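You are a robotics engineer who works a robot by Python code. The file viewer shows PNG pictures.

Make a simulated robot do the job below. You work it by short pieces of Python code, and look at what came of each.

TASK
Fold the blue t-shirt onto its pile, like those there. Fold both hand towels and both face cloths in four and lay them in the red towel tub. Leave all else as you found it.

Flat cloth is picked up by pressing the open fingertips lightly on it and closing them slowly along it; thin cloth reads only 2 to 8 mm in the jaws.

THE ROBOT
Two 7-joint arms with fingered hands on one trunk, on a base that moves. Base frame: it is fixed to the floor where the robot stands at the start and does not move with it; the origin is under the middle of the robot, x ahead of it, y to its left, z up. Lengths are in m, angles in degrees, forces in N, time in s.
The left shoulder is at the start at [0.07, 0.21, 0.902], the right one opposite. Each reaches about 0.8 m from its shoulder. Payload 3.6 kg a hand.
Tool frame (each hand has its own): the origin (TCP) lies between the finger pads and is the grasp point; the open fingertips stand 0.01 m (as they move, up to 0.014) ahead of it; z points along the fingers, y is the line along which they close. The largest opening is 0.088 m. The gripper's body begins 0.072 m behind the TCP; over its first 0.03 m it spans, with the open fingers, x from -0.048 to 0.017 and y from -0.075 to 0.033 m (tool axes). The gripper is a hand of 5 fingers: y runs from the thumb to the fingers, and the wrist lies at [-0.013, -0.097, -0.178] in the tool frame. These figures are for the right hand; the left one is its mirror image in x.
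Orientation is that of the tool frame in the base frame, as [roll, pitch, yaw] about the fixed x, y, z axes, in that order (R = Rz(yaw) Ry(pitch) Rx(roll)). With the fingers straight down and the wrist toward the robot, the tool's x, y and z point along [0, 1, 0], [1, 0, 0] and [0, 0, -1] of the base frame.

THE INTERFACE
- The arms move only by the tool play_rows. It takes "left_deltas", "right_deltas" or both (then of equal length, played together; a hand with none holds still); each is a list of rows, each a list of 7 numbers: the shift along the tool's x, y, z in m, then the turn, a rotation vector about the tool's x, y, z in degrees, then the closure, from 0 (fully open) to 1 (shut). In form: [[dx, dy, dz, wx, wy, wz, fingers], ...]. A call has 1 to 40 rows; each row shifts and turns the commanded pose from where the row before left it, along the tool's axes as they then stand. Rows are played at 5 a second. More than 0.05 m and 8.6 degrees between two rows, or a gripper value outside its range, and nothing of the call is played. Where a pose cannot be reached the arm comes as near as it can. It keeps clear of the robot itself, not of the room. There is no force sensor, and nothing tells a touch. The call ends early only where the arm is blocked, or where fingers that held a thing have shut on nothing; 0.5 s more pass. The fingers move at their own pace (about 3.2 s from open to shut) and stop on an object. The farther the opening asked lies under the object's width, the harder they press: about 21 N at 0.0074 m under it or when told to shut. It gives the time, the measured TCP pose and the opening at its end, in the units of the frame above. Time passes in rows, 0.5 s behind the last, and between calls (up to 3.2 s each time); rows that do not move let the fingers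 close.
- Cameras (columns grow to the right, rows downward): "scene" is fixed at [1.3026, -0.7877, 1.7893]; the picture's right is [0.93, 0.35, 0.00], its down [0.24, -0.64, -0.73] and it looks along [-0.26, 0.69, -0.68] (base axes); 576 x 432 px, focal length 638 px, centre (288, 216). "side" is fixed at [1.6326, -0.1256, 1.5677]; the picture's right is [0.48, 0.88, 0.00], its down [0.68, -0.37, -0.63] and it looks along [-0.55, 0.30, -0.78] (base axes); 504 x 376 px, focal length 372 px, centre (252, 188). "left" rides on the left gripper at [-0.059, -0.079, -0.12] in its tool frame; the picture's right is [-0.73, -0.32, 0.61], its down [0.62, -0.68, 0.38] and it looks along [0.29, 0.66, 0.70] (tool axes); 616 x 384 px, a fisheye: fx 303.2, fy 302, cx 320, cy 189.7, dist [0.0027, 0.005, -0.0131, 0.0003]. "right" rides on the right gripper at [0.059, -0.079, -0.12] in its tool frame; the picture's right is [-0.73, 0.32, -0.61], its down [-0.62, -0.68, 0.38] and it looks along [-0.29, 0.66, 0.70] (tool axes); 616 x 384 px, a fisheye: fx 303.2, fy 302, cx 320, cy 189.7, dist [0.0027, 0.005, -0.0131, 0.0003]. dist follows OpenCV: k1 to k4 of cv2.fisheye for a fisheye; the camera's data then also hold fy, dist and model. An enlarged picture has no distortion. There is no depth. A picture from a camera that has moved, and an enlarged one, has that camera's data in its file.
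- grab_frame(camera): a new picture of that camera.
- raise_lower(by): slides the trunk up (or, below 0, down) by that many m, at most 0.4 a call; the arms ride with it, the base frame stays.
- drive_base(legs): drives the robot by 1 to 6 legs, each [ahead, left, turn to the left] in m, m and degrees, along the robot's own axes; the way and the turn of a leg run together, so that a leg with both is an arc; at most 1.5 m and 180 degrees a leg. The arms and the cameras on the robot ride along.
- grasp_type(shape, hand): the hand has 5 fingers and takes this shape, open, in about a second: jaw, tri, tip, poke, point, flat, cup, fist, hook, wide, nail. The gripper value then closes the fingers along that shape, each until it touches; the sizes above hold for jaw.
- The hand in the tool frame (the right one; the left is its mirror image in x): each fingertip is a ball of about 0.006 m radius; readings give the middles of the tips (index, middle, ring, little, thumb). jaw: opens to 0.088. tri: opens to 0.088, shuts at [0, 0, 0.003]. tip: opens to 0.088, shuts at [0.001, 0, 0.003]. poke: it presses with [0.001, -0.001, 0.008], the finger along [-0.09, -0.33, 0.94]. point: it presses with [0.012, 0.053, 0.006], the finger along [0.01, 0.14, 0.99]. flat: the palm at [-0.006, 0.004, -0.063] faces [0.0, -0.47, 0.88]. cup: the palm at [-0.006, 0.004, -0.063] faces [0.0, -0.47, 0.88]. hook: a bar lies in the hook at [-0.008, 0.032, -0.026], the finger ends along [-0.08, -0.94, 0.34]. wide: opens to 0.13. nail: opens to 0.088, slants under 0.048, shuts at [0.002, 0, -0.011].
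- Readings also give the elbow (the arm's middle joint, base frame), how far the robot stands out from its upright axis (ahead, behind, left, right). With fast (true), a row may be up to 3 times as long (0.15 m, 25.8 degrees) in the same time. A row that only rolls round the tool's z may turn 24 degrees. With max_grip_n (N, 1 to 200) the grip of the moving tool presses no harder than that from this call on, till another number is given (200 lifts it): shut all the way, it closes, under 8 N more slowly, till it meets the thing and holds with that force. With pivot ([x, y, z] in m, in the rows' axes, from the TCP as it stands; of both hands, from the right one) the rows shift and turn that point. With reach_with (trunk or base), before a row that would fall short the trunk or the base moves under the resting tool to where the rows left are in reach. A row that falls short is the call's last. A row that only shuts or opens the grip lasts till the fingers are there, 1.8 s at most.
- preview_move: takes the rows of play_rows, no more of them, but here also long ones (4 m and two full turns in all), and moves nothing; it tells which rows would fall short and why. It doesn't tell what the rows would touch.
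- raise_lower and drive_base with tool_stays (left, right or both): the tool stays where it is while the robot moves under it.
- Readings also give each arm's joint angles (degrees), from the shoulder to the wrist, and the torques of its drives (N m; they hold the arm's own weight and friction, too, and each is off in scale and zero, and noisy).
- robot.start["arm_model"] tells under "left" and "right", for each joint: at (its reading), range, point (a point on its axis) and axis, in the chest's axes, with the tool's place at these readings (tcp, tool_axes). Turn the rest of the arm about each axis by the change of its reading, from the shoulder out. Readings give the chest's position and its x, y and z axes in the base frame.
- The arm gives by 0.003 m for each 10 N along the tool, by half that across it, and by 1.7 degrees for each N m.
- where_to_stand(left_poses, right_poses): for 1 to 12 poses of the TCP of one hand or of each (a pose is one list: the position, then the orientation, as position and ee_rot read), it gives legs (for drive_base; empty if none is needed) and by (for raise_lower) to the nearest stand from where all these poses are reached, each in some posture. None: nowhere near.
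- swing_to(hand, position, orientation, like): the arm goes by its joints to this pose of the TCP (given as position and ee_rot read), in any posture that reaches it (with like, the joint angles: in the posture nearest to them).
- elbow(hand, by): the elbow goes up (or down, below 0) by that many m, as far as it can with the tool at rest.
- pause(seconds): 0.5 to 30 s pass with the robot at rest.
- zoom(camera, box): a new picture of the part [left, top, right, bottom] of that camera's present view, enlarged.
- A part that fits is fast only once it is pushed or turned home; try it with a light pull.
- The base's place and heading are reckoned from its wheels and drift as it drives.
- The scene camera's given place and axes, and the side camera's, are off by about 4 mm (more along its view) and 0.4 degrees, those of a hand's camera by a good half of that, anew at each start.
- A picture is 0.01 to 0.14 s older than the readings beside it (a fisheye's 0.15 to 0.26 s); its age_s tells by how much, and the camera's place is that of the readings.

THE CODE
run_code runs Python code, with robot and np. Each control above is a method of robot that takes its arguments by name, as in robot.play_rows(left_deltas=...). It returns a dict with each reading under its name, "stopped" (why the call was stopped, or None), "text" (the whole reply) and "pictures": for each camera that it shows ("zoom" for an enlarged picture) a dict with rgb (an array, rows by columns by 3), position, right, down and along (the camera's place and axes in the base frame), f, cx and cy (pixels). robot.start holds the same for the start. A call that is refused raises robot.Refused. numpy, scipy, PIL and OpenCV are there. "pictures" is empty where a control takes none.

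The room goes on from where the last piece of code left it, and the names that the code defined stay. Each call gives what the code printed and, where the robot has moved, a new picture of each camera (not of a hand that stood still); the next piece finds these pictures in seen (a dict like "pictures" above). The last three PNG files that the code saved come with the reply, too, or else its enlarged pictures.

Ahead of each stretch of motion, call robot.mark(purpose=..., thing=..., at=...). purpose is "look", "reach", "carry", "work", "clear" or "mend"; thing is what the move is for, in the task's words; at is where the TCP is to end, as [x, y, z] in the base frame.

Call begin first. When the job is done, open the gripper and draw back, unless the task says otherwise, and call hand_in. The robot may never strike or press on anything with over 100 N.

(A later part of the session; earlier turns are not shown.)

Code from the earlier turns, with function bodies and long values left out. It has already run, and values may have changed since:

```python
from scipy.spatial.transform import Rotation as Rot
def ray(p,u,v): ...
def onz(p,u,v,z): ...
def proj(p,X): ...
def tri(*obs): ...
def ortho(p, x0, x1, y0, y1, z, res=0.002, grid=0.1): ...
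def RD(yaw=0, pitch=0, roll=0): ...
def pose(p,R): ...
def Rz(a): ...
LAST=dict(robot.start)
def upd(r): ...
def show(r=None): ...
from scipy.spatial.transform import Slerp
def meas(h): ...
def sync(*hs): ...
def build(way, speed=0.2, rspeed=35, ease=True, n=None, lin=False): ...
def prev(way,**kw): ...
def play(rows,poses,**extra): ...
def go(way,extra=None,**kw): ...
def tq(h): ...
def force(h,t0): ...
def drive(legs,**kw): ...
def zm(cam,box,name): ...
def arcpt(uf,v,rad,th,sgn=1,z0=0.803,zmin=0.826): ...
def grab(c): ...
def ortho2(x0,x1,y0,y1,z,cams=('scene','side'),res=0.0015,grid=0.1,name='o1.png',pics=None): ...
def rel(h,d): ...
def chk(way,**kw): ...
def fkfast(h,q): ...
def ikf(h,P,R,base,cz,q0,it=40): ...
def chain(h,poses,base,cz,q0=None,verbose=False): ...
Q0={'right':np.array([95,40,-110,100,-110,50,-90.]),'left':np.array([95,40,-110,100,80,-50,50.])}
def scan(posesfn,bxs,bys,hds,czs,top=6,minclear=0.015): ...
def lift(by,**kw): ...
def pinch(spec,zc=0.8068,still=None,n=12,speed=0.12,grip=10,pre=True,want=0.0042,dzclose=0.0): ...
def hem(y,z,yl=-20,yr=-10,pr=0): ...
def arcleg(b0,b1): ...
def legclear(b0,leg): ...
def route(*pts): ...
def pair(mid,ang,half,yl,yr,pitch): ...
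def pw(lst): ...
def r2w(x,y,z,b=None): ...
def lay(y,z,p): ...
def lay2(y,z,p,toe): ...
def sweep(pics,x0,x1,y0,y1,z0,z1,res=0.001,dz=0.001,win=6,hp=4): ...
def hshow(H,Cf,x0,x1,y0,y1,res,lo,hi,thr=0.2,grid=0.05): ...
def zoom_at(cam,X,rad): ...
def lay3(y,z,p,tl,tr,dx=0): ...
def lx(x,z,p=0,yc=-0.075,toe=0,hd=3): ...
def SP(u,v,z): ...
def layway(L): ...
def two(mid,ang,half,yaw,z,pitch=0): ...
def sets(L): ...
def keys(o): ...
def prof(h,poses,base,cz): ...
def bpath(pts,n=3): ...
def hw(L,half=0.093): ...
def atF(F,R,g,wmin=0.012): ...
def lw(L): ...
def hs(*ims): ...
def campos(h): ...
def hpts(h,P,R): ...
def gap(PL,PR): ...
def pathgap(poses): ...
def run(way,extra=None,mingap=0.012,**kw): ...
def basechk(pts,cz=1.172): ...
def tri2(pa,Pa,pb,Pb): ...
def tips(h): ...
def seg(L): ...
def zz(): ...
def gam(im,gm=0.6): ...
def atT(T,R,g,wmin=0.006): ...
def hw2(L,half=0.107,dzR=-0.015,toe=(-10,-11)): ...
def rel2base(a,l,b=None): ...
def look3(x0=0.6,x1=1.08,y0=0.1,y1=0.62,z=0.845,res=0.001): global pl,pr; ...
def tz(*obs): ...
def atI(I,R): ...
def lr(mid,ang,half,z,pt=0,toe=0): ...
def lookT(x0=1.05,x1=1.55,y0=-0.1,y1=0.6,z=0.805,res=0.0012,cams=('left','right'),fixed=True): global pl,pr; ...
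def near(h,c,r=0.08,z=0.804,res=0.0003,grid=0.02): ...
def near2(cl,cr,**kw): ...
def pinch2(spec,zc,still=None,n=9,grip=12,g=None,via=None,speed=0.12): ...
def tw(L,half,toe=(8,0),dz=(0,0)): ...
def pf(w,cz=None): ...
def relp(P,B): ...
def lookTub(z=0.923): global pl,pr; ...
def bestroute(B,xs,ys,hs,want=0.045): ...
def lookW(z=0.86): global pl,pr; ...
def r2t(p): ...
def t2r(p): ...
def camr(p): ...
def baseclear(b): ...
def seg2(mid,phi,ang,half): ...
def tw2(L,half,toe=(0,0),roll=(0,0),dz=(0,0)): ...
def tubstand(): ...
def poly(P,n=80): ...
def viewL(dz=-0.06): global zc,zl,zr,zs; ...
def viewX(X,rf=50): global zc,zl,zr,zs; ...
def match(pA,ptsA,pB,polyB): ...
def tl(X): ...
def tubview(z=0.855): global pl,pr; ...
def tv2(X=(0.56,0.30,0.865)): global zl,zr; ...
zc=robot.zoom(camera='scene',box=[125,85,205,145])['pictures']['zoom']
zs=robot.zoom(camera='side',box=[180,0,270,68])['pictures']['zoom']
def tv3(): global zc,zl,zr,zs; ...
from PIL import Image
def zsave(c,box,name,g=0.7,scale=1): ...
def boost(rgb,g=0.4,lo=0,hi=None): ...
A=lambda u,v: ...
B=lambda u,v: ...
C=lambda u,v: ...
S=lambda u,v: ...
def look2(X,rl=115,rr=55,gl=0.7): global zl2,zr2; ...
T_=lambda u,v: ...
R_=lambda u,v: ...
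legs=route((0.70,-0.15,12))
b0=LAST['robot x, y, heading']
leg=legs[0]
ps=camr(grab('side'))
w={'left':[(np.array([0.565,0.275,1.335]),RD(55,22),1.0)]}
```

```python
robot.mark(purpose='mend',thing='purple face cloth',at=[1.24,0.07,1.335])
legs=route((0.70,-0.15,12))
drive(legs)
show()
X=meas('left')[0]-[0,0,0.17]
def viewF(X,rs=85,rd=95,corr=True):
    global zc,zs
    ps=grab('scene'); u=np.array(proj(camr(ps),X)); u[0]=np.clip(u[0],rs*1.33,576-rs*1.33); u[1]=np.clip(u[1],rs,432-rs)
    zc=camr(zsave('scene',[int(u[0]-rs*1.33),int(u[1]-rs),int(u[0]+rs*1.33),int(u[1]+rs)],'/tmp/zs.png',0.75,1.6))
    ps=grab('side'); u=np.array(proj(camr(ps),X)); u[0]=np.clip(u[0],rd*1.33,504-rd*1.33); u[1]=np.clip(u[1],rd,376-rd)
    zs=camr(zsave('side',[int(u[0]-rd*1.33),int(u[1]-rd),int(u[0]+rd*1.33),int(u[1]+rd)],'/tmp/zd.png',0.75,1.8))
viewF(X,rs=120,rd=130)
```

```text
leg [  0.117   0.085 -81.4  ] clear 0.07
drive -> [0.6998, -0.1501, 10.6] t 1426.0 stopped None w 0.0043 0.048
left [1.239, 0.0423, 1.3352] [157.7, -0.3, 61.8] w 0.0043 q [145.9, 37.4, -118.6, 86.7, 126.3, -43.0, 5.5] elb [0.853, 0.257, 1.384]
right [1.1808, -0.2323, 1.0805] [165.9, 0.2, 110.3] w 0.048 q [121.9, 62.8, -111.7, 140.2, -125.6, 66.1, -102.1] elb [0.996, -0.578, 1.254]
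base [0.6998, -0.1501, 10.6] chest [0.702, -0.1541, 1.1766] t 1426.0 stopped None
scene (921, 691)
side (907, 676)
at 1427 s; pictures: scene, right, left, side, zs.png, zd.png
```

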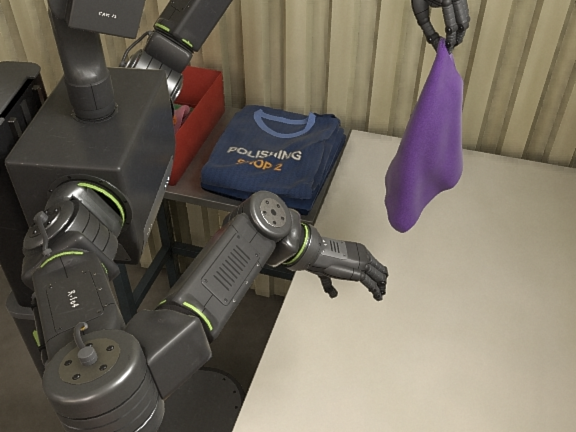

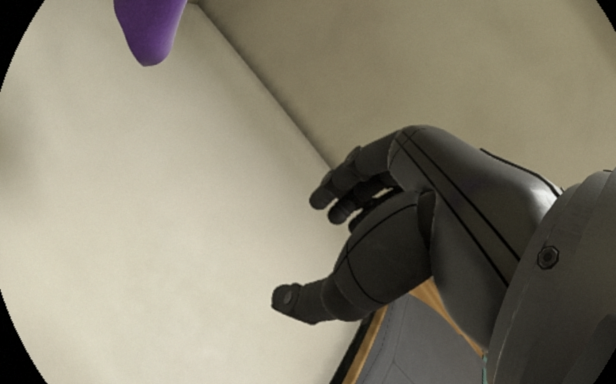

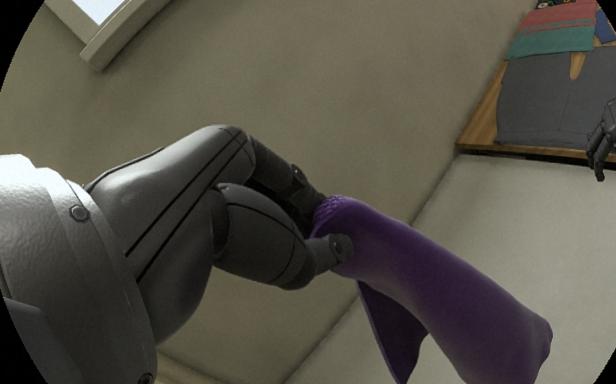

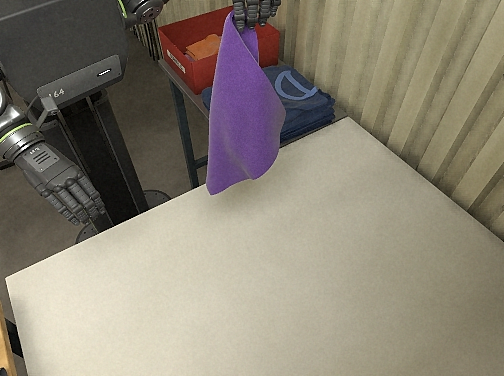

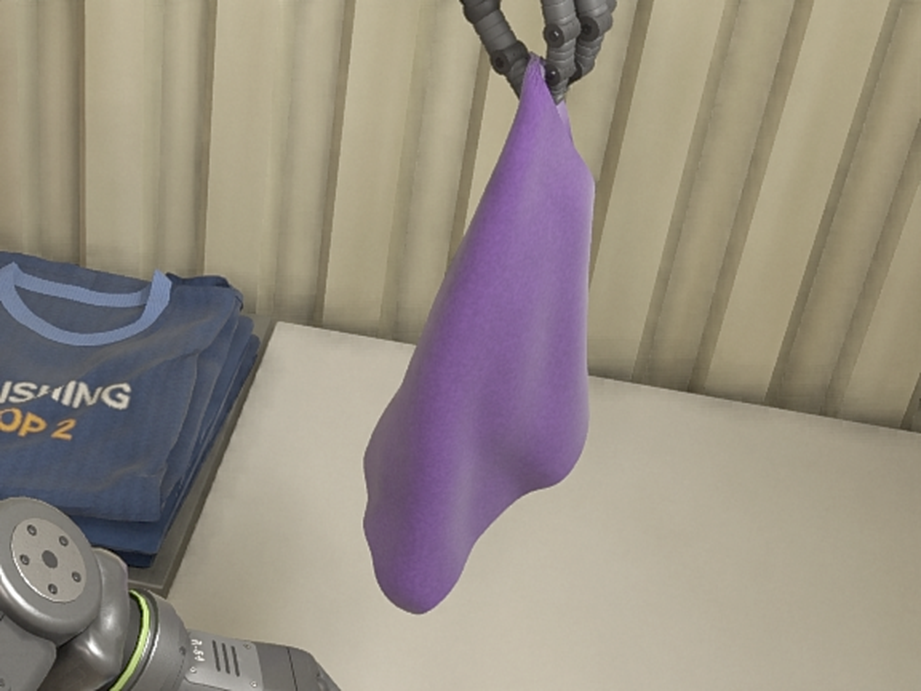

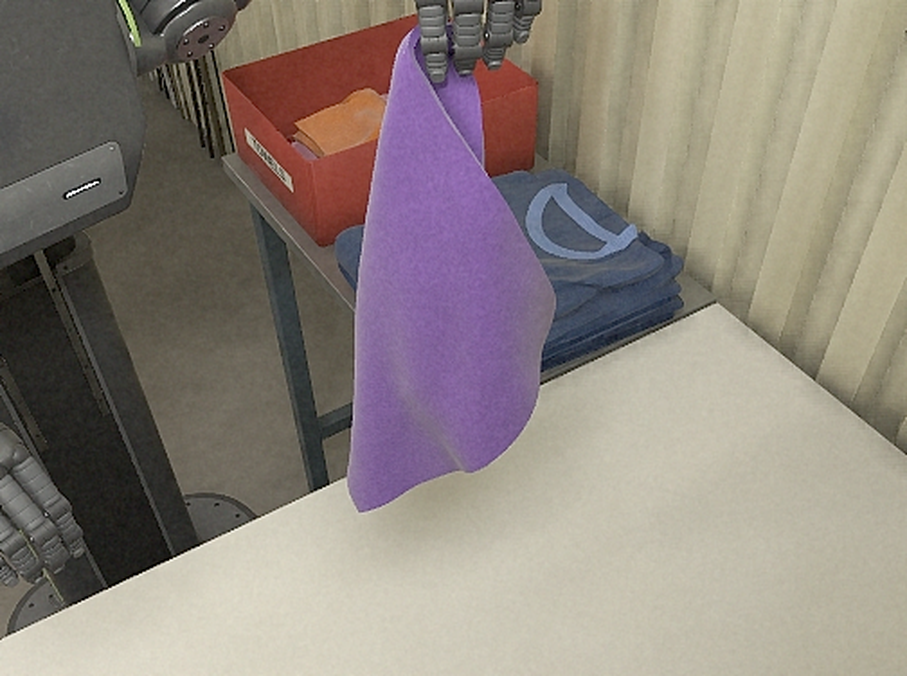

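```python
zl2=zsave('left',[310,170,560,384],'/tmp/zl.png',0.5,1.5)
print(tips('left'))
# check registration of fixed cameras against the left fingertips
for nm,p,s in (('scene',zc,1.6),('side',zs,1.8)):
    print(nm,[np.round(np.array(proj(p,t))*s) for t in tips('left')])
```

```text
left (924, 924)
[[1.2457 0.0325 1.3355]
 [1.2488 0.0475 1.3359]
 [1.252  0.061  1.3378]
 [1.2577 0.074  1.3467]
 [1.2334 0.0401 1.333 ]]
scene [array([545.,  87.]), array([554.,  74.]), array([563.,  59.]), array([580.,  33.]), array([521.,  82.])]
side [array([442.,  48.]), array([470.,  42.]), array([497.,  33.]), array([525.,  13.]), array([441.,  39.])]
at 1430 s; pictures: zl.png
```

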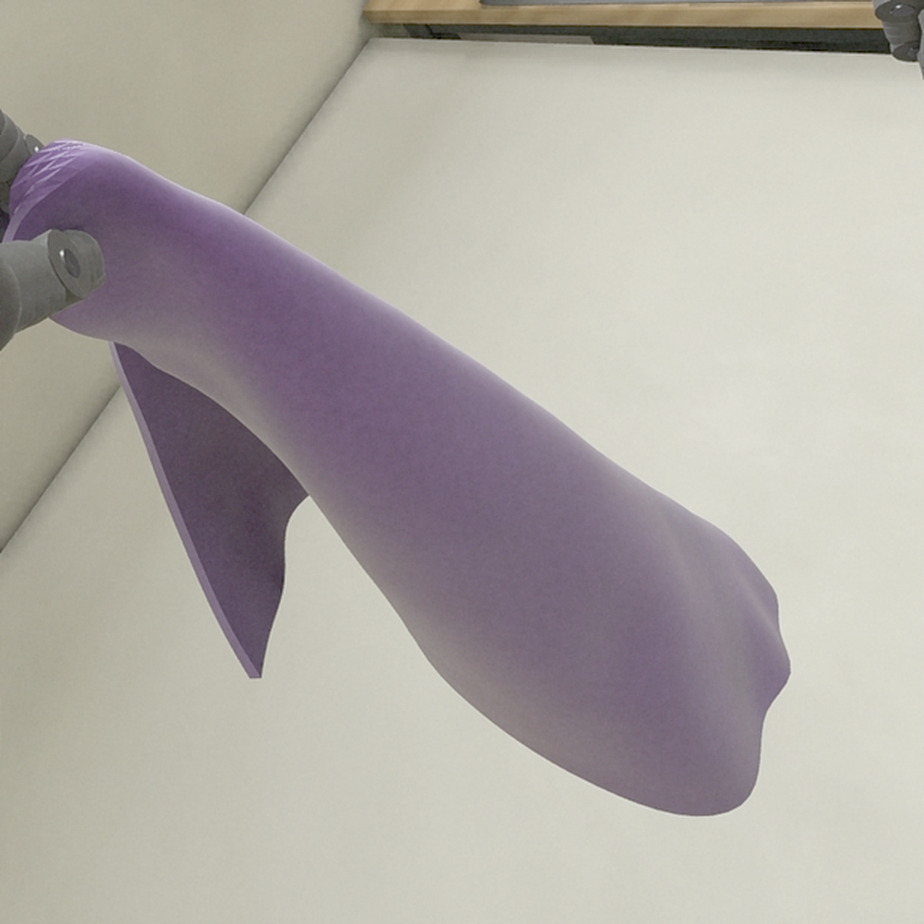

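```python
P,RL=meas('left')
o,d=ray(zl2,257/1.5,678/1.5)
for t in (0.28,0.30,0.32,0.34,0.36):
    X=o+t*d; print(t,np.round(X,3),round(float(np.linalg.norm(X-P)),3),np.round(np.array(proj(zs,X))*1.8),np.round(np.array(proj(zc,X))*1.6))
for n,obs in {'bottom':[(zc,418/1.6,612/1.6),(zs,360/1.8,511/1.8)],'lobe':[(zc,555/1.6,484/1.6),(zs,468/1.8,471/1.8)],'pinch':[(zc,535/1.6,55/1.6),(zs,413/1.8,28/1.8)]}.items():
    X,e=tri(*obs); print(n,np.round(X,3),e)
```

```text
0.28 [1.249 0.104 1.183] 0.164 [543. 255.] [520. 267.]
0.3 [1.259 0.108 1.167] 0.182 [556. 283.] [533. 290.]
0.32 [1.269 0.112 1.15 ] 0.2 [568. 309.] [546. 312.]
0.34 [1.28  0.116 1.133] 0.219 [580. 335.] [559. 334.]
0.36 [1.29  0.12  1.116] 0.238 [592. 360.] [572. 355.]
bottom [ 1.234 -0.037  1.016] [0.0086, 0.0086]
lobe [1.298 0.015 1.088] [0.0083, 0.0083]
pinch [1.24  0.022 1.352] [0.0054, 0.0054]
at 1430 s; pictures: none, as the robot has not moved
```

```python
b=LAST['robot x, y, heading']; cz=LAST['chest position'][2]
qL=np.array(LAST['left_joint angles']); qR=np.array(LAST['right_joint angles'])
print(Q0)
def reach(h,P,R,q0,R0,P0,n=5):
    q=np.array(q0,float); S=Slerp([0,1],Rot.from_matrix(np.array([R0,R])))
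    for s in np.linspace(0,1,n+1)[1:]:
        err,q,mg,el=ikf(h,P0+(np.array(P)-P0)*s,S(s).as_matrix(),b,cz,q,it=25 if s<1 else 45)
    return mg,q,el
PL0,RL0=meas('left'); PR0,RR0=meas('right')
for P in [(1.10,-0.02,1.2),(1.10,-0.12,1.2),(1.16,-0.05,1.2),(1.10,-0.05,1.3),(1.04,-0.08,1.22)]:
    print(P,[(yaw,[round(reach('left',P,RD(yaw,pt),qL,RL0,PL0)[0]) for pt in (0,25,50)]) for yaw in (-80,-100,-120,-140)])
```

```text
{'right': array([  95.,   40., -110.,  100., -110.,   50.,  -90.]), 'left': array([  95.,   40., -110.,  100.,   80.,  -50.,   50.])}
(1.1, -0.02, 1.2) [(-80, [15, 24, 29]), (-100, [5, 8, 10]), (-120, [-17, -29, -31]), (-140, [-57, -110, -135])]
(1.1, -0.12, 1.2) [(-80, [21, 32, 25]), (-100, [11, 18, 22]), (-120, [0, 0, 1]), (-140, [-39, -67, -77])]
(1.16, -0.05, 1.2) [(-80, [14, 24, 30]), (-100, [3, 6, 8]), (-120, [-33, -49, -52]), (-140, [-91, -185, -186])]
(1.1, -0.05, 1.3) [(-80, [5, 19, 31]), (-100, [-16, 3, 11]), (-120, [-62, -50, -26]), (-140, [-135, -181, -135])]
(1.04, -0.08, 1.22) [(-80, [19, 21, 13]), (-100, [10, 17, 22]), (-120, [1, 2, 4]), (-140, [-32, -48, -47])]
at 1430 s; pictures: none, as the robot has not moved
```

```python
for P in [(1.17,-0.125,1.01),(1.17,-0.06,1.01),(1.12,-0.10,1.01)]:
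    print(P)
    for yaw in (60,80,100,115):
        print(' ',yaw,[(pt,[round(reach('right',P,RD(yaw,pt,rl),qR,RR0,PR0)[0]) for rl in (0,25,50,70)]) for pt in (0,25,50)])
```

```text
(1.17, -0.125, 1.01)
  60 [(0, [24, 5, 0, -3]), (25, [14, -30, -50, -59]), (50, [14, 29, 19, -154])]
  80 [(0, [-29, -45, -56, -68]), (25, [5, -86, -105, -145]), (50, [25, 16, -232, -236])]
  100 [(0, [-98, -113, -187, -207]), (25, [-133, -161, -253, -222]), (50, [15, -309, -261, -249])]
  115 [(0, [-143, -235, -234, -219]), (25, [-193, -304, -284, -247]), (50, [-346, -306, -286, -256])]
(1.17, -0.06, 1.01)
  60 [(0, [31, 11, 3, 1]), (25, [18, 0, -45, -53]), (50, [10, 31, 24, -146])]
  80 [(0, [-12, -36, -46, -58]), (25, [17, -78, -94, -135]), (50, [24, 22, -195, -246])]
  100 [(0, [-87, -103, -184, -156]), (25, [-124, -143, -230, -220]), (50, [20, -275, -279, -236])]
  115 [(0, [-134, -230, -229, -222]), (25, [-168, -270, -261, -226]), (50, [14, -304, -263, -249])]
(1.12, -0.1, 1.01)
  60 [(0, [16, 17, 8, 5]), (25, [5, 7, -34, -39]), (50, [5, 20, 22, -121])]
  80 [(0, [4, -20, -24, -29]), (25, [15, -65, -74, -89]), (50, [17, 19, -150, -254])]
  100 [(0, [-69, -76, -97, -122]), (25, [-110, -117, -161, -235]), (50, [18, -190, -268, -280])]
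  115 [(0, [-113, -135, -238, -208]), (25, [-148, -207, -278, -234]), (50, [12, -329, -287, -268])]
at 1430 s; pictures: none, as the robot has not moved
```

```python
for P in [(1.22,0.03,1.22),(1.20,-0.04,1.22)]:
    print(P)
    for yaw in (-40,-60,-80,-100,-120):
        print(' ',yaw,[(pt,[round(reach('left',P,RD(yaw,pt,rl),qL,RL0,PL0)[0]) for rl in (15,30,45,60,75)]) for pt in (0,20)])
```

```text
(1.22, 0.03, 1.22)
  -40 [(0, [23, 23, 21, 17, 11]), (20, [35, 28, 22, 13, 4])]
  -60 [(0, [22, 28, 30, 23, 16]), (20, [36, 33, 24, 16, 12])]
  -80 [(0, [15, 27, 35, 26, 18]), (20, [22, 36, 32, 23, 16])]
  -100 [(0, [3, 17, 29, 35, 28]), (20, [3, 18, 32, 35, 27])]
  -120 [(0, [-40, 2, 14, 23, 31]), (20, [-72, -9, 10, 21, 31])]
(1.2, -0.04, 1.22)
  -40 [(0, [24, 23, 20, 16, 11]), (20, [30, 25, 20, 12, 5])]
  -60 [(0, [25, 29, 28, 22, 15]), (20, [37, 28, 20, 14, 10])]
  -80 [(0, [20, 30, 32, 22, 14]), (20, [30, 37, 26, 17, 11])]
  -100 [(0, [10, 23, 35, 29, 21]), (20, [12, 26, 37, 27, 20])]
  -120 [(0, [-12, 10, 21, 32, 34]), (20, [-24, 7, 20, 32, 34])]
at 1430 s; pictures: none, as the robot has not moved
```

```python
robot.mark(purpose='mend',thing='purple face cloth',at=[1.21,-0.17,1.0])
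w={'left':[(np.array([1.215,0.025,1.21]),RD(-85,10,45),1.0)],'right':[(np.array([1.21,-0.17,1.0]),RD(28,12,45),0.3)]}
pf(w)
run(w,speed=0.10,rspeed=25)
show(); print(LAST['left_fingertips'])
X=meas('left')[0]-[0,0,0.17]
viewF(X,rs=100,rd=100)
pr=grab('right'); u_,v_=proj(pr,X-[0,0,0.04]); u_=np.clip(u_,150,466); v_=np.clip(v_,150,234)
zr2=zsave('right',[int(u_-150),int(v_-150),int(u_+150),int(v_+150)],'/tmp/zr.png',0.6,1.6)
```

```text
{'left': [34], 'right': [22]}
t 1433.5 err mm {'left': [-0.2, 0.9, -0.6], 'right': [0.2, 0.5, -0.2]} w 0.0043 0.062
left [1.2148, 0.0259, 1.2094] [165.9, -44.0, 15.1] w 0.0043 q [126.9, 51.8, -108.3, 109.9, 116.5, -30.1, -53.4] elb [0.859, 0.318, 1.297]
right [1.2102, -0.1695, 0.9998] [163.1, -43.8, 130.0] w 0.062 q [94.3, 64.2, -111.0, 115.4, -71.3, 9.7, -156.3] elb [1.011, -0.578, 1.179]
base [0.6998, -0.1501, 10.6] chest [0.7019, -0.1537, 1.1775] t 1433.5 stopped None
[[-0.0051, 0.0116, 0.004], [0.009, 0.0051, 0.0016], [0.0226, 0.0034, -0.0013], [0.0368, 0.0057, -0.0099], [-0.0058, -0.0034, 0.0011]]
scene (921, 691)
side (907, 676)
right (985, 985)
at 1435 s; pictures: scene, right, left, side, zs.png, zd.png, zr.png
```

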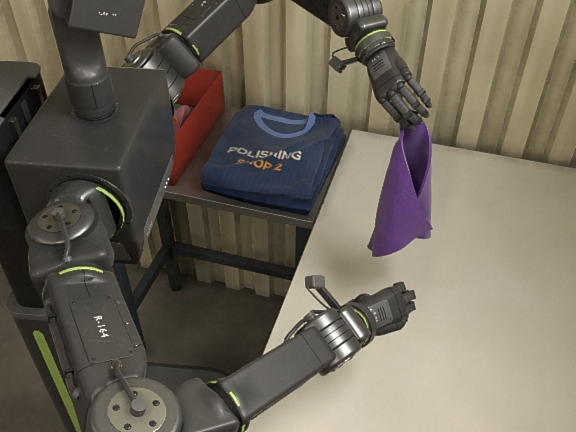

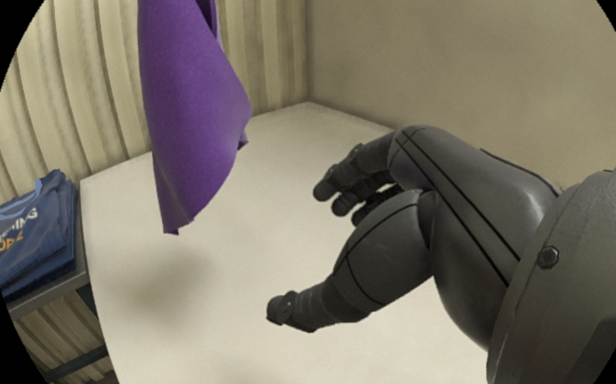

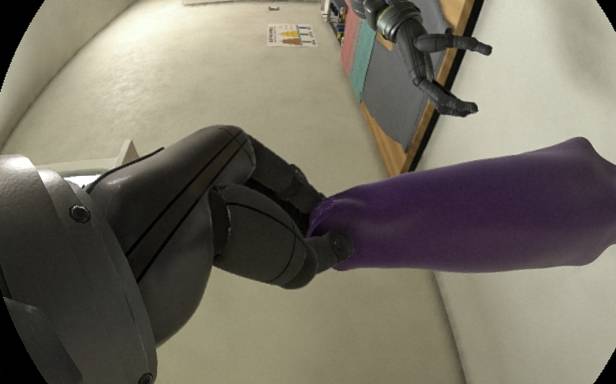

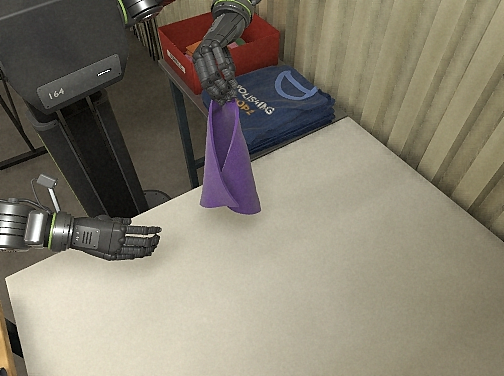

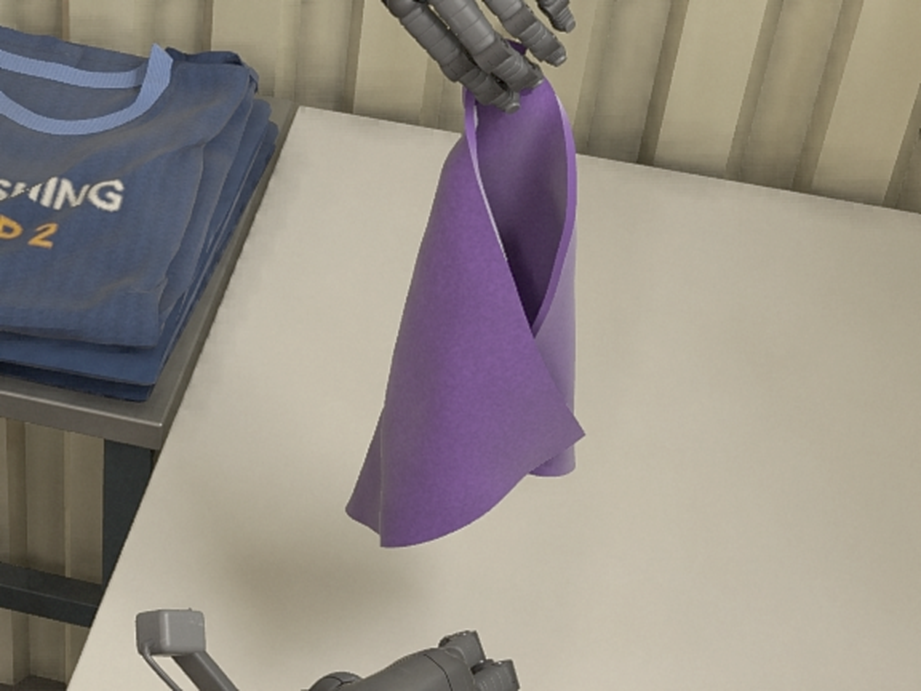

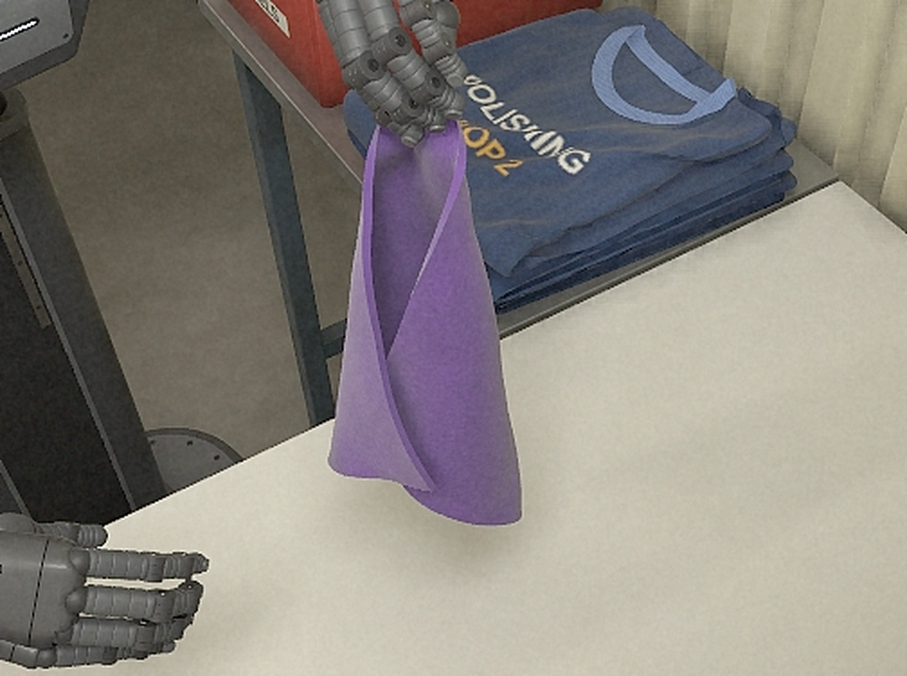

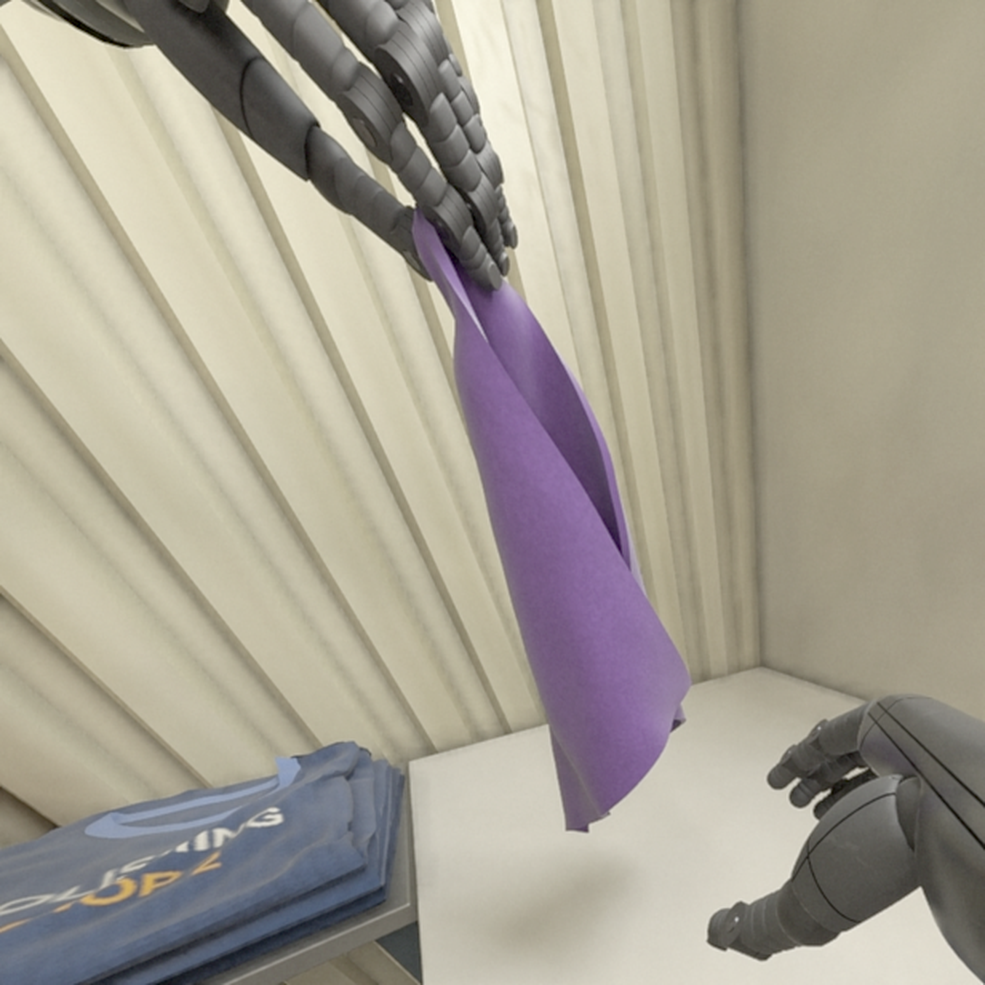

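```python
for nm,p,s in (('scene',zc,1.6),('side',zs,1.8),('right',zr2,1.6)):
    print(nm,'L',[np.round(np.array(proj(p,t))*s) for t in tips('left')],'R',[np.round(np.array(proj(p,t))*s) for t in tips('right')])
C_=lambda u,v:(zc,u/1.6,v/1.6); D_=lambda u,v:(zs,u/1.8,v/1.8); R_=lambda u,v:(zr2,u/1.6,v/1.6)
for n,obs in {'c2 cs':[C_(585,434),D_(434,491)],'c2 rs':[R_(691,683),D_(434,491)],'Lidx':[C_(513,102),D_(410,139)]}.items():
    X,e=tri(*obs); print(n,np.round(X,3),e)
print(tips('left')[0])
```

```text
scene L [array([501.,  94.]), array([523.,  67.]), array([544.,  44.]), array([558.,  13.]), array([497.,  77.])] R [array([447., 641.]), array([455., 673.]), array([466., 702.]), array([482., 729.]), array([300., 699.])]
side L [array([418., 109.]), array([442.,  92.]), array([458.,  76.]), array([463.,  49.]), array([441.,  96.])] R [array([203., 538.]), array([196., 565.]), array([187., 591.]), array([170., 616.]), array([102., 512.])]
right L [array([488., 281.]), array([494., 261.]), array([500., 233.]), array([494., 176.]), array([474., 296.])] R [array([779., 779.]), array([801., 800.]), array([825., 813.]), array([859., 817.]), array([727., 928.])]
c2 cs [ 1.289 -0.031  1.037] [0.0096, 0.0096]
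c2 rs [ 1.274 -0.023  1.014] [0.0094, 0.0094]
Lidx [1.223 0.005 1.202] [0.0046, 0.0046]
[1.2151 0.0133 1.2051]
at 1435 s; pictures: none, as the robot has not moved
```

```python
from scipy.optimize import least_squares
TL=tips('left'); TR=tips('right')
def fitshift(p,s,obs):
    def f(t):
        q=dict(p); q['position']=np.array(p['position'])+t
        return np.r_[np.concatenate([np.array(proj(q,X))*s-np.array(uv) for X,uv in obs]),t*100]
    r=least_squares(f,np.zeros(3)); print(np.round(r.x,4),np.round(r.fun[:-3],1)); return r.x
dS=fitshift(zc,1.6,[(TL[0],(512,101)),(TR[0],(462,644))])
dD=fitshift(zs,1.8,[(TL[0],(411,137)),(TR[0],(199,563)),(TR[1],(193,589)),(TR[4],(98,536))])
def sh(p,t): q=dict(p); q['position']=np.array(p['position'])+t; return q
zc_,zs_=sh(zc,dS),sh(zs,dD)
C_=lambda u,v:(zc_,u/1.6,v/1.6); D_=lambda u,v:(zs_,u/1.8,v/1.8)
for n,obs in {'c2 cs':[C_(585,434),D_(434,491)],'c2 rs':[R_(691,683),D_(434,491)],'c2 all':[C_(585,434),R_(691,683),D_(434,491)]}.items():
    X,e=tri(*obs); print(n,np.round(X,3),e)
print('up edge'); match(zc_,[(u/1.6,v/1.6) for u,v in [(565,400),(545,360),(525,315),(505,258),(485,195)]],zs_,[(u/1.8,v/1.8) for u,v in [(434,491),(415,460),(398,420),(385,370),(374,310),(368,240),(368,180)]])
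print('low edge'); match(zc_,[(u/1.6,v/1.6) for u,v in [(560,450),(535,467),(510,490),(480,520),(440,540)]],zs_,[(u/1.8,v/1.8) for u,v in [(434,491),(405,485),(385,478),(355,477),(335,472),(329,462)]])
print('inner wing'); match(zs_,[(u/1.8,v/1.8) for u,v in [(415,498),(440,513),(470,522),(500,523)]],zc_,[(u/1.6,v/1.6) for u,v in [(470,440),(500,463),(530,474),(555,477),(575,470)]])
```

```text
[-0.006  -0.0055  0.0064] [ 1.8  0.  -1.9 -0. ]
[-0.0064  0.0073  0.0092] [ 1.4  0.7 -0.4 -1.  -1.   0.6 -0.1 -0.5]
c2 cs [ 1.281 -0.023  1.037] [0.0052, 0.0052]
c2 rs [ 1.271 -0.019  1.018] [0.0028, 0.0028]
c2 all [ 1.274 -0.015  1.022] [0.0097, 0.0058, 0.0071]
up edge
(353.125, 250.0) [ 1.264 -0.032  1.07 ] [0.0003, 0.0003] [223. 238.]
(340.625, 225.0) [ 1.251 -0.03   1.091] [0.0003, 0.0003] [216. 214.]
(328.125, 196.875) [ 1.238 -0.027  1.113] [0.0001, 0.0001] [210. 187.]
(315.625, 161.25) [ 1.224 -0.02   1.14 ] [0.0, 0.0] [206. 154.]
(303.125, 121.875) [ 1.21  -0.011  1.168] [0.0001, 0.0001] [204. 118.]
low edge
(350.0, 281.25) [ 1.266 -0.075  1.076] [0.0003, 0.0003] [183. 257.]
(334.375, 291.875) [ 1.256 -0.071  1.058] [0.0001, 0.0001] [184. 258.]
(318.75, 306.25) [ 1.247 -0.026  0.997] [0.0, 0.0] [225. 269.]
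(300.0, 325.0) [ 1.232 -0.002  0.951] [0.0031, 0.0031] [240. 272.]
(275.0, 337.5) [1.212 0.009 0.919] [0.0034, 0.0034] [241. 273.]
inner wing
(230.55555555555554, 276.6666666666667) [ 1.276 -0.034  1.025] [0.0008, 0.0008] [358. 294.]
(244.44444444444443, 285.0) [ 1.278 -0.02   1.009] [0.004, 0.004] [359. 294.]
(261.1111111111111, 290.0) [ 1.28  -0.002  0.99 ] [0.0056, 0.0056] [358. 294.]
(277.77777777777777, 290.55555555555554) [1.28  0.018 0.972] [0.0049, 0.0049] [359. 294.]
at 1435 s; pictures: none, as the robot has not moved
```

```python
X=np.array([1.26,-0.025,1.02])
viewF(X,rs=50,rd=45)
zc_,zs_=sh(zc,dS),sh(zs,dD)
pr=grab('right'); u_,v_=proj(pr,X); print(u_,v_)
zr2=zsave('right',[int(u_-90),int(max(0,v_-90)),int(u_+90),int(max(0,v_-90))+180],'/tmp/zr.png',0.6,1.6)
```

```text
scene (921, 691)
side (907, 676)
247.58040282348824 118.72046163359865
right (985, 985)
at 1438 s; pictures: zs.png, zd.png, zr.png
```

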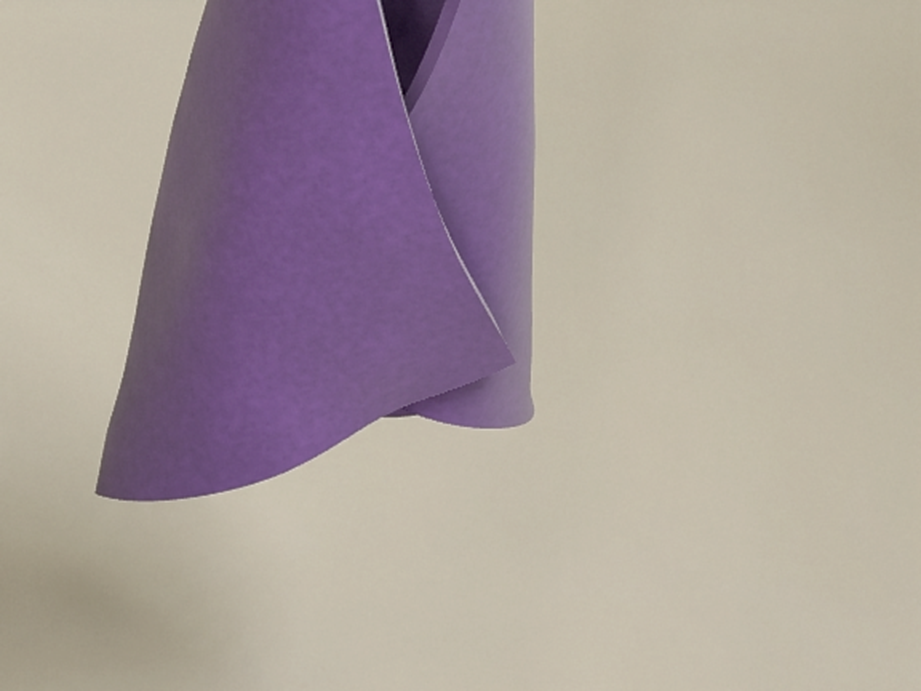

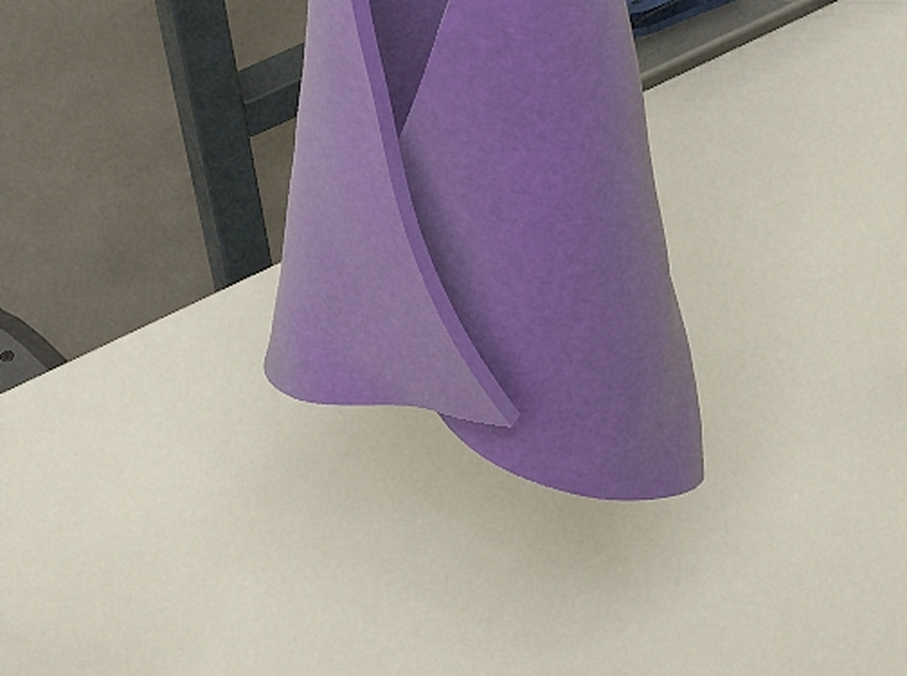

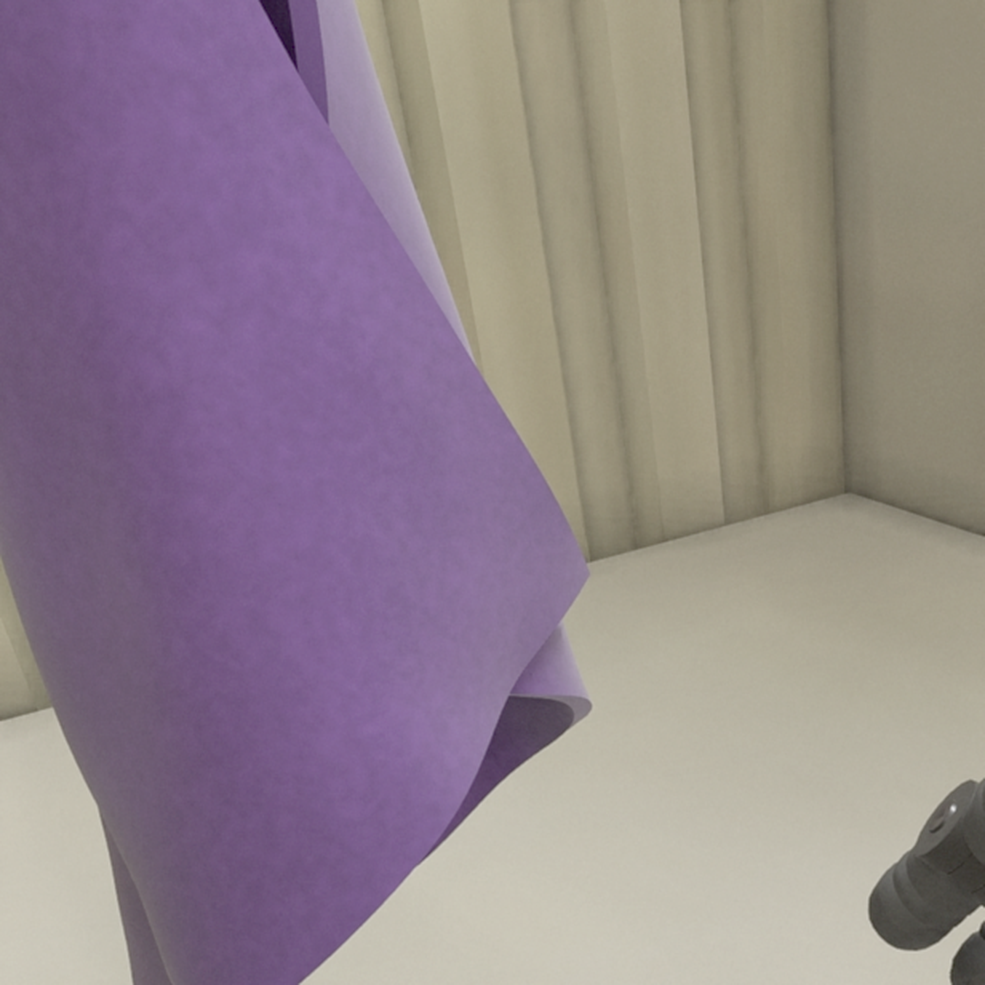

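```python
C_=lambda u,v:(zc_,u/1.6,v/1.6); D_=lambda u,v:(zs_,u/1.8,v/1.8); R_=lambda u,v:(zr2,u/1.6,v/1.6)
for n,obs in {'c2 cs':[C_(515,362),D_(510,427)],'c2 rs':[R_(590,573),D_(510,427)],'c2 all':[C_(515,362),R_(590,573),D_(510,427)],'inner lobe':[C_(533,412),R_(591,704)]}.items():
    X,e=tri(*obs); print(n,np.round(X,3),e)
print('up edge'); match(zr2,[(u/1.6,v/1.6) for u,v in [(560,510),(520,440),(475,365),(420,275),(360,175),(300,75)]],zs_,[(u/1.8,v/1.8) for u,v in [(510,427),(470,375),(435,315),(408,245),(388,165),(372,90),(352,0)]])
print('low edge'); match(zr2,[(u/1.6,v/1.6) for u,v in [(560,620),(520,680),(490,745),(460,810),(420,862),(350,940)]],zc_,[(u/1.6,v/1.6) for u,v in [(515,362),(450,388),(383,416),(330,450),(270,478),(200,496),(140,500),(96,493)]])
print('inner low edge'); match(zr2,[(u/1.6,v/1.6) for u,v in [(515,694),(545,694),(575,698)]],zs_,[(u/1.8,v/1.8) for u,v in [(440,413),(470,445),(520,475),(570,493),(630,500),(680,495),(703,480)]])
```

```text
c2 cs [ 1.268 -0.012  1.008] [0.0006, 0.0006]
c2 rs [ 1.271 -0.014  1.013] [0.001, 0.001]
c2 all [ 1.27  -0.015  1.012] [0.0024, 0.0018, 0.0017]
inner lobe [1.275 0.003 0.977] [0.0001, 0.0001]
up edge
(350.0, 318.75) [ 1.262 -0.02   1.03 ] [0.0002, 0.0002] [259. 204.]
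(325.0, 275.0) [ 1.255 -0.023  1.045] [0.0001, 0.0001] [243. 177.]
(296.875, 228.125) [ 1.249 -0.024  1.059] [0.0001, 0.0001] [231. 147.]
(262.5, 171.875) [ 1.242 -0.024  1.074] [0.0001, 0.0001] [221. 113.]
(225.0, 109.375) [ 1.236 -0.023  1.089] [0.0001, 0.0001] [213.  80.]
(187.5, 46.875) [ 1.23  -0.022  1.103] [0.0002, 0.0002] [206.  48.]
low edge
(350.0, 387.5) [ 1.212 -0.112  1.047] [0.0, 0.0] [155. 302.]
(325.0, 425.0) [ 1.209 -0.104  1.037] [0.0, 0.0] [148. 304.]
(306.25, 465.625) [ 1.212 -0.084  1.02 ] [0.0, 0.0] [160. 301.]
(287.5, 506.25) [ 1.214 -0.063  1.   ] [0.0002, 0.0002] [167. 299.]
(262.5, 538.75) [ 1.209 -0.053  0.987] [0.0, 0.0] [155. 302.]
(218.75, 587.5) [ 1.194 -0.052  0.977] [0.0, 0.0] [119. 310.]
inner low edge
(321.875, 433.75) [ 1.247 -0.021  0.996] [0.0007, 0.0007] [244. 229.]
(340.625, 433.75) [ 1.253 -0.02   0.994] [0.0, 0.0] [253. 238.]
(359.375, 436.25) [ 1.262 -0.016  0.989] [0.0, 0.0] [271. 253.]
at 1438 s; pictures: none, as the robot has not moved
```

```python
qL=np.array(LAST['left_joint angles']); qR=np.array(LAST['right_joint angles']); PL0,RL0=meas('left'); PR0,RR0=meas('right')
for P,R in [((1.12,-0.05,1.21),RD(-100,30,8)),((1.12,-0.05,1.21),RD(-105,35,15)),((1.11,-0.06,1.21),RD(-105,40,10))]:
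    print(reach('left',P,R,qL,RL0,PL0)[:2])
for P,R in [((1.25,-0.19,1.04),RD(50,5,25)),((1.25,-0.10,1.02),RD(62,5,15)),((1.19,-0.07,1.01),RD(65,5,15)),((1.19,-0.07,1.01),RD(72,15,5)),((1.19,-0.07,1.01),RD(65,45,25)),((1.19,-0.07,1.01),RD(75,40,15))]:
    print(reach('right',P,R,qR,RR0,PR0)[:2])
```

```text
(np.float64(15.851608772082528), array([ 89.9102,  41.9422, -64.556 ,  98.8668, 141.1062, -65.1484,
       -53.1638]))
(np.float64(17.587568407395814), array([ 81.9983,  42.1929, -56.847 , 101.0102, 139.9685, -63.4124,
       -58.0261]))
(np.float64(15.884183794840862), array([ 77.0012,  39.2505, -52.3857, 100.4499, 141.3865, -65.1158,
       -55.4744]))
(np.float64(-4.848928067961196), array([  67.27  ,   51.6422,  -56.9318,   97.6625,  -80.6738,   63.1127,
       -172.    ]))
(np.float64(-16.954761109256598), array([  77.2467,   38.4293,  -71.4658,   92.1527,  -85.526 ,   58.7259,
       -172.    ]))
(np.float64(3.5120167041924066), array([  84.4353,   39.4514,  -84.3832,  103.6697,  -86.4988,   49.3408,
       -168.488 ]))
(np.float64(-3.613795514687794), array([  93.6377,   43.3282,  -98.6694,  110.2714,  -89.9539,   31.1907,
       -172.    ]))
(np.float64(-104.54682853687218), array([  26.3098,   20.2144,  -18.6049,  103.4162,  -88.513 ,   58.4904,
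       -172.    ]))
(np.float64(-104.80376168712226), array([  32.9369,   25.53  ,  -25.8063,  103.3488,  -88.5125,   58.6548,
       -172.    ]))
at 1438 s; pictures: none, as the robot has not moved
```

```python
robot.mark(purpose='mend',thing='purple face cloth',at=[1.20,-0.19,1.02])
w={'left':[(np.array([1.115,-0.045,1.215]),RD(-103,35,10),1.0)],'right':[(np.array([1.215,-0.20,1.02]),RD(45,5,20),0.25)]}
pf(w)
run(w,speed=0.08,rspeed=20)
show(); print(LAST['left_fingertips'])
def view3(X,rs=75,rd=70,rr=120):
    global zc_,zs_,zr2
    viewF(X,rs=rs,rd=rd); zc_,zs_=sh(zc,dS),sh(zs,dD)
    pr=grab('right'); u_,v_=proj(pr,X); u_=np.clip(u_,rr,616-rr); v_=np.clip(v_,rr,384-rr)
    zr2=zsave('right',[int(u_-rr),int(v_-rr),int(u_+rr),int(v_+rr)],'/tmp/zr.png',0.6,1.6)
view3(np.array([1.15,-0.06,1.05]),rs=90,rd=80,rr=140)
```

```text
{'left': [15], 'right': [10]}
t 1441.5 err mm {'left': [-0.3, 0.5, -0.5], 'right': [0.5, 0.9, 0.2]} w 0.0043 0.0671
left [1.1147, -0.0445, 1.2145] [144.6, -8.1, -7.0] w 0.0043 q [95.3, 46.4, -73.5, 99.8, 153.6, -61.2, -64.0] elb [0.918, 0.307, 1.206]
right [1.2155, -0.1991, 1.0202] [174.5, -19.9, 137.0] w 0.0671 q [106.5, 60.9, -110.5, 112.9, -77.0, 35.7, -162.9] elb [1.019, -0.567, 1.2159]
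base [0.6998, -0.1501, 10.6] chest [0.7023, -0.1537, 1.1765] t 1441.5 stopped None
[[-0.0051, 0.0116, 0.004], [0.009, 0.0051, 0.0016], [0.0226, 0.0034, -0.0013], [0.0368, 0.0057, -0.0099], [-0.0058, -0.0034, 0.0011]]
scene (921, 691)
side (907, 676)
right (985, 985)
at 1443 s; pictures: scene, right, left, side, zs.png, zd.png, zr.png
```

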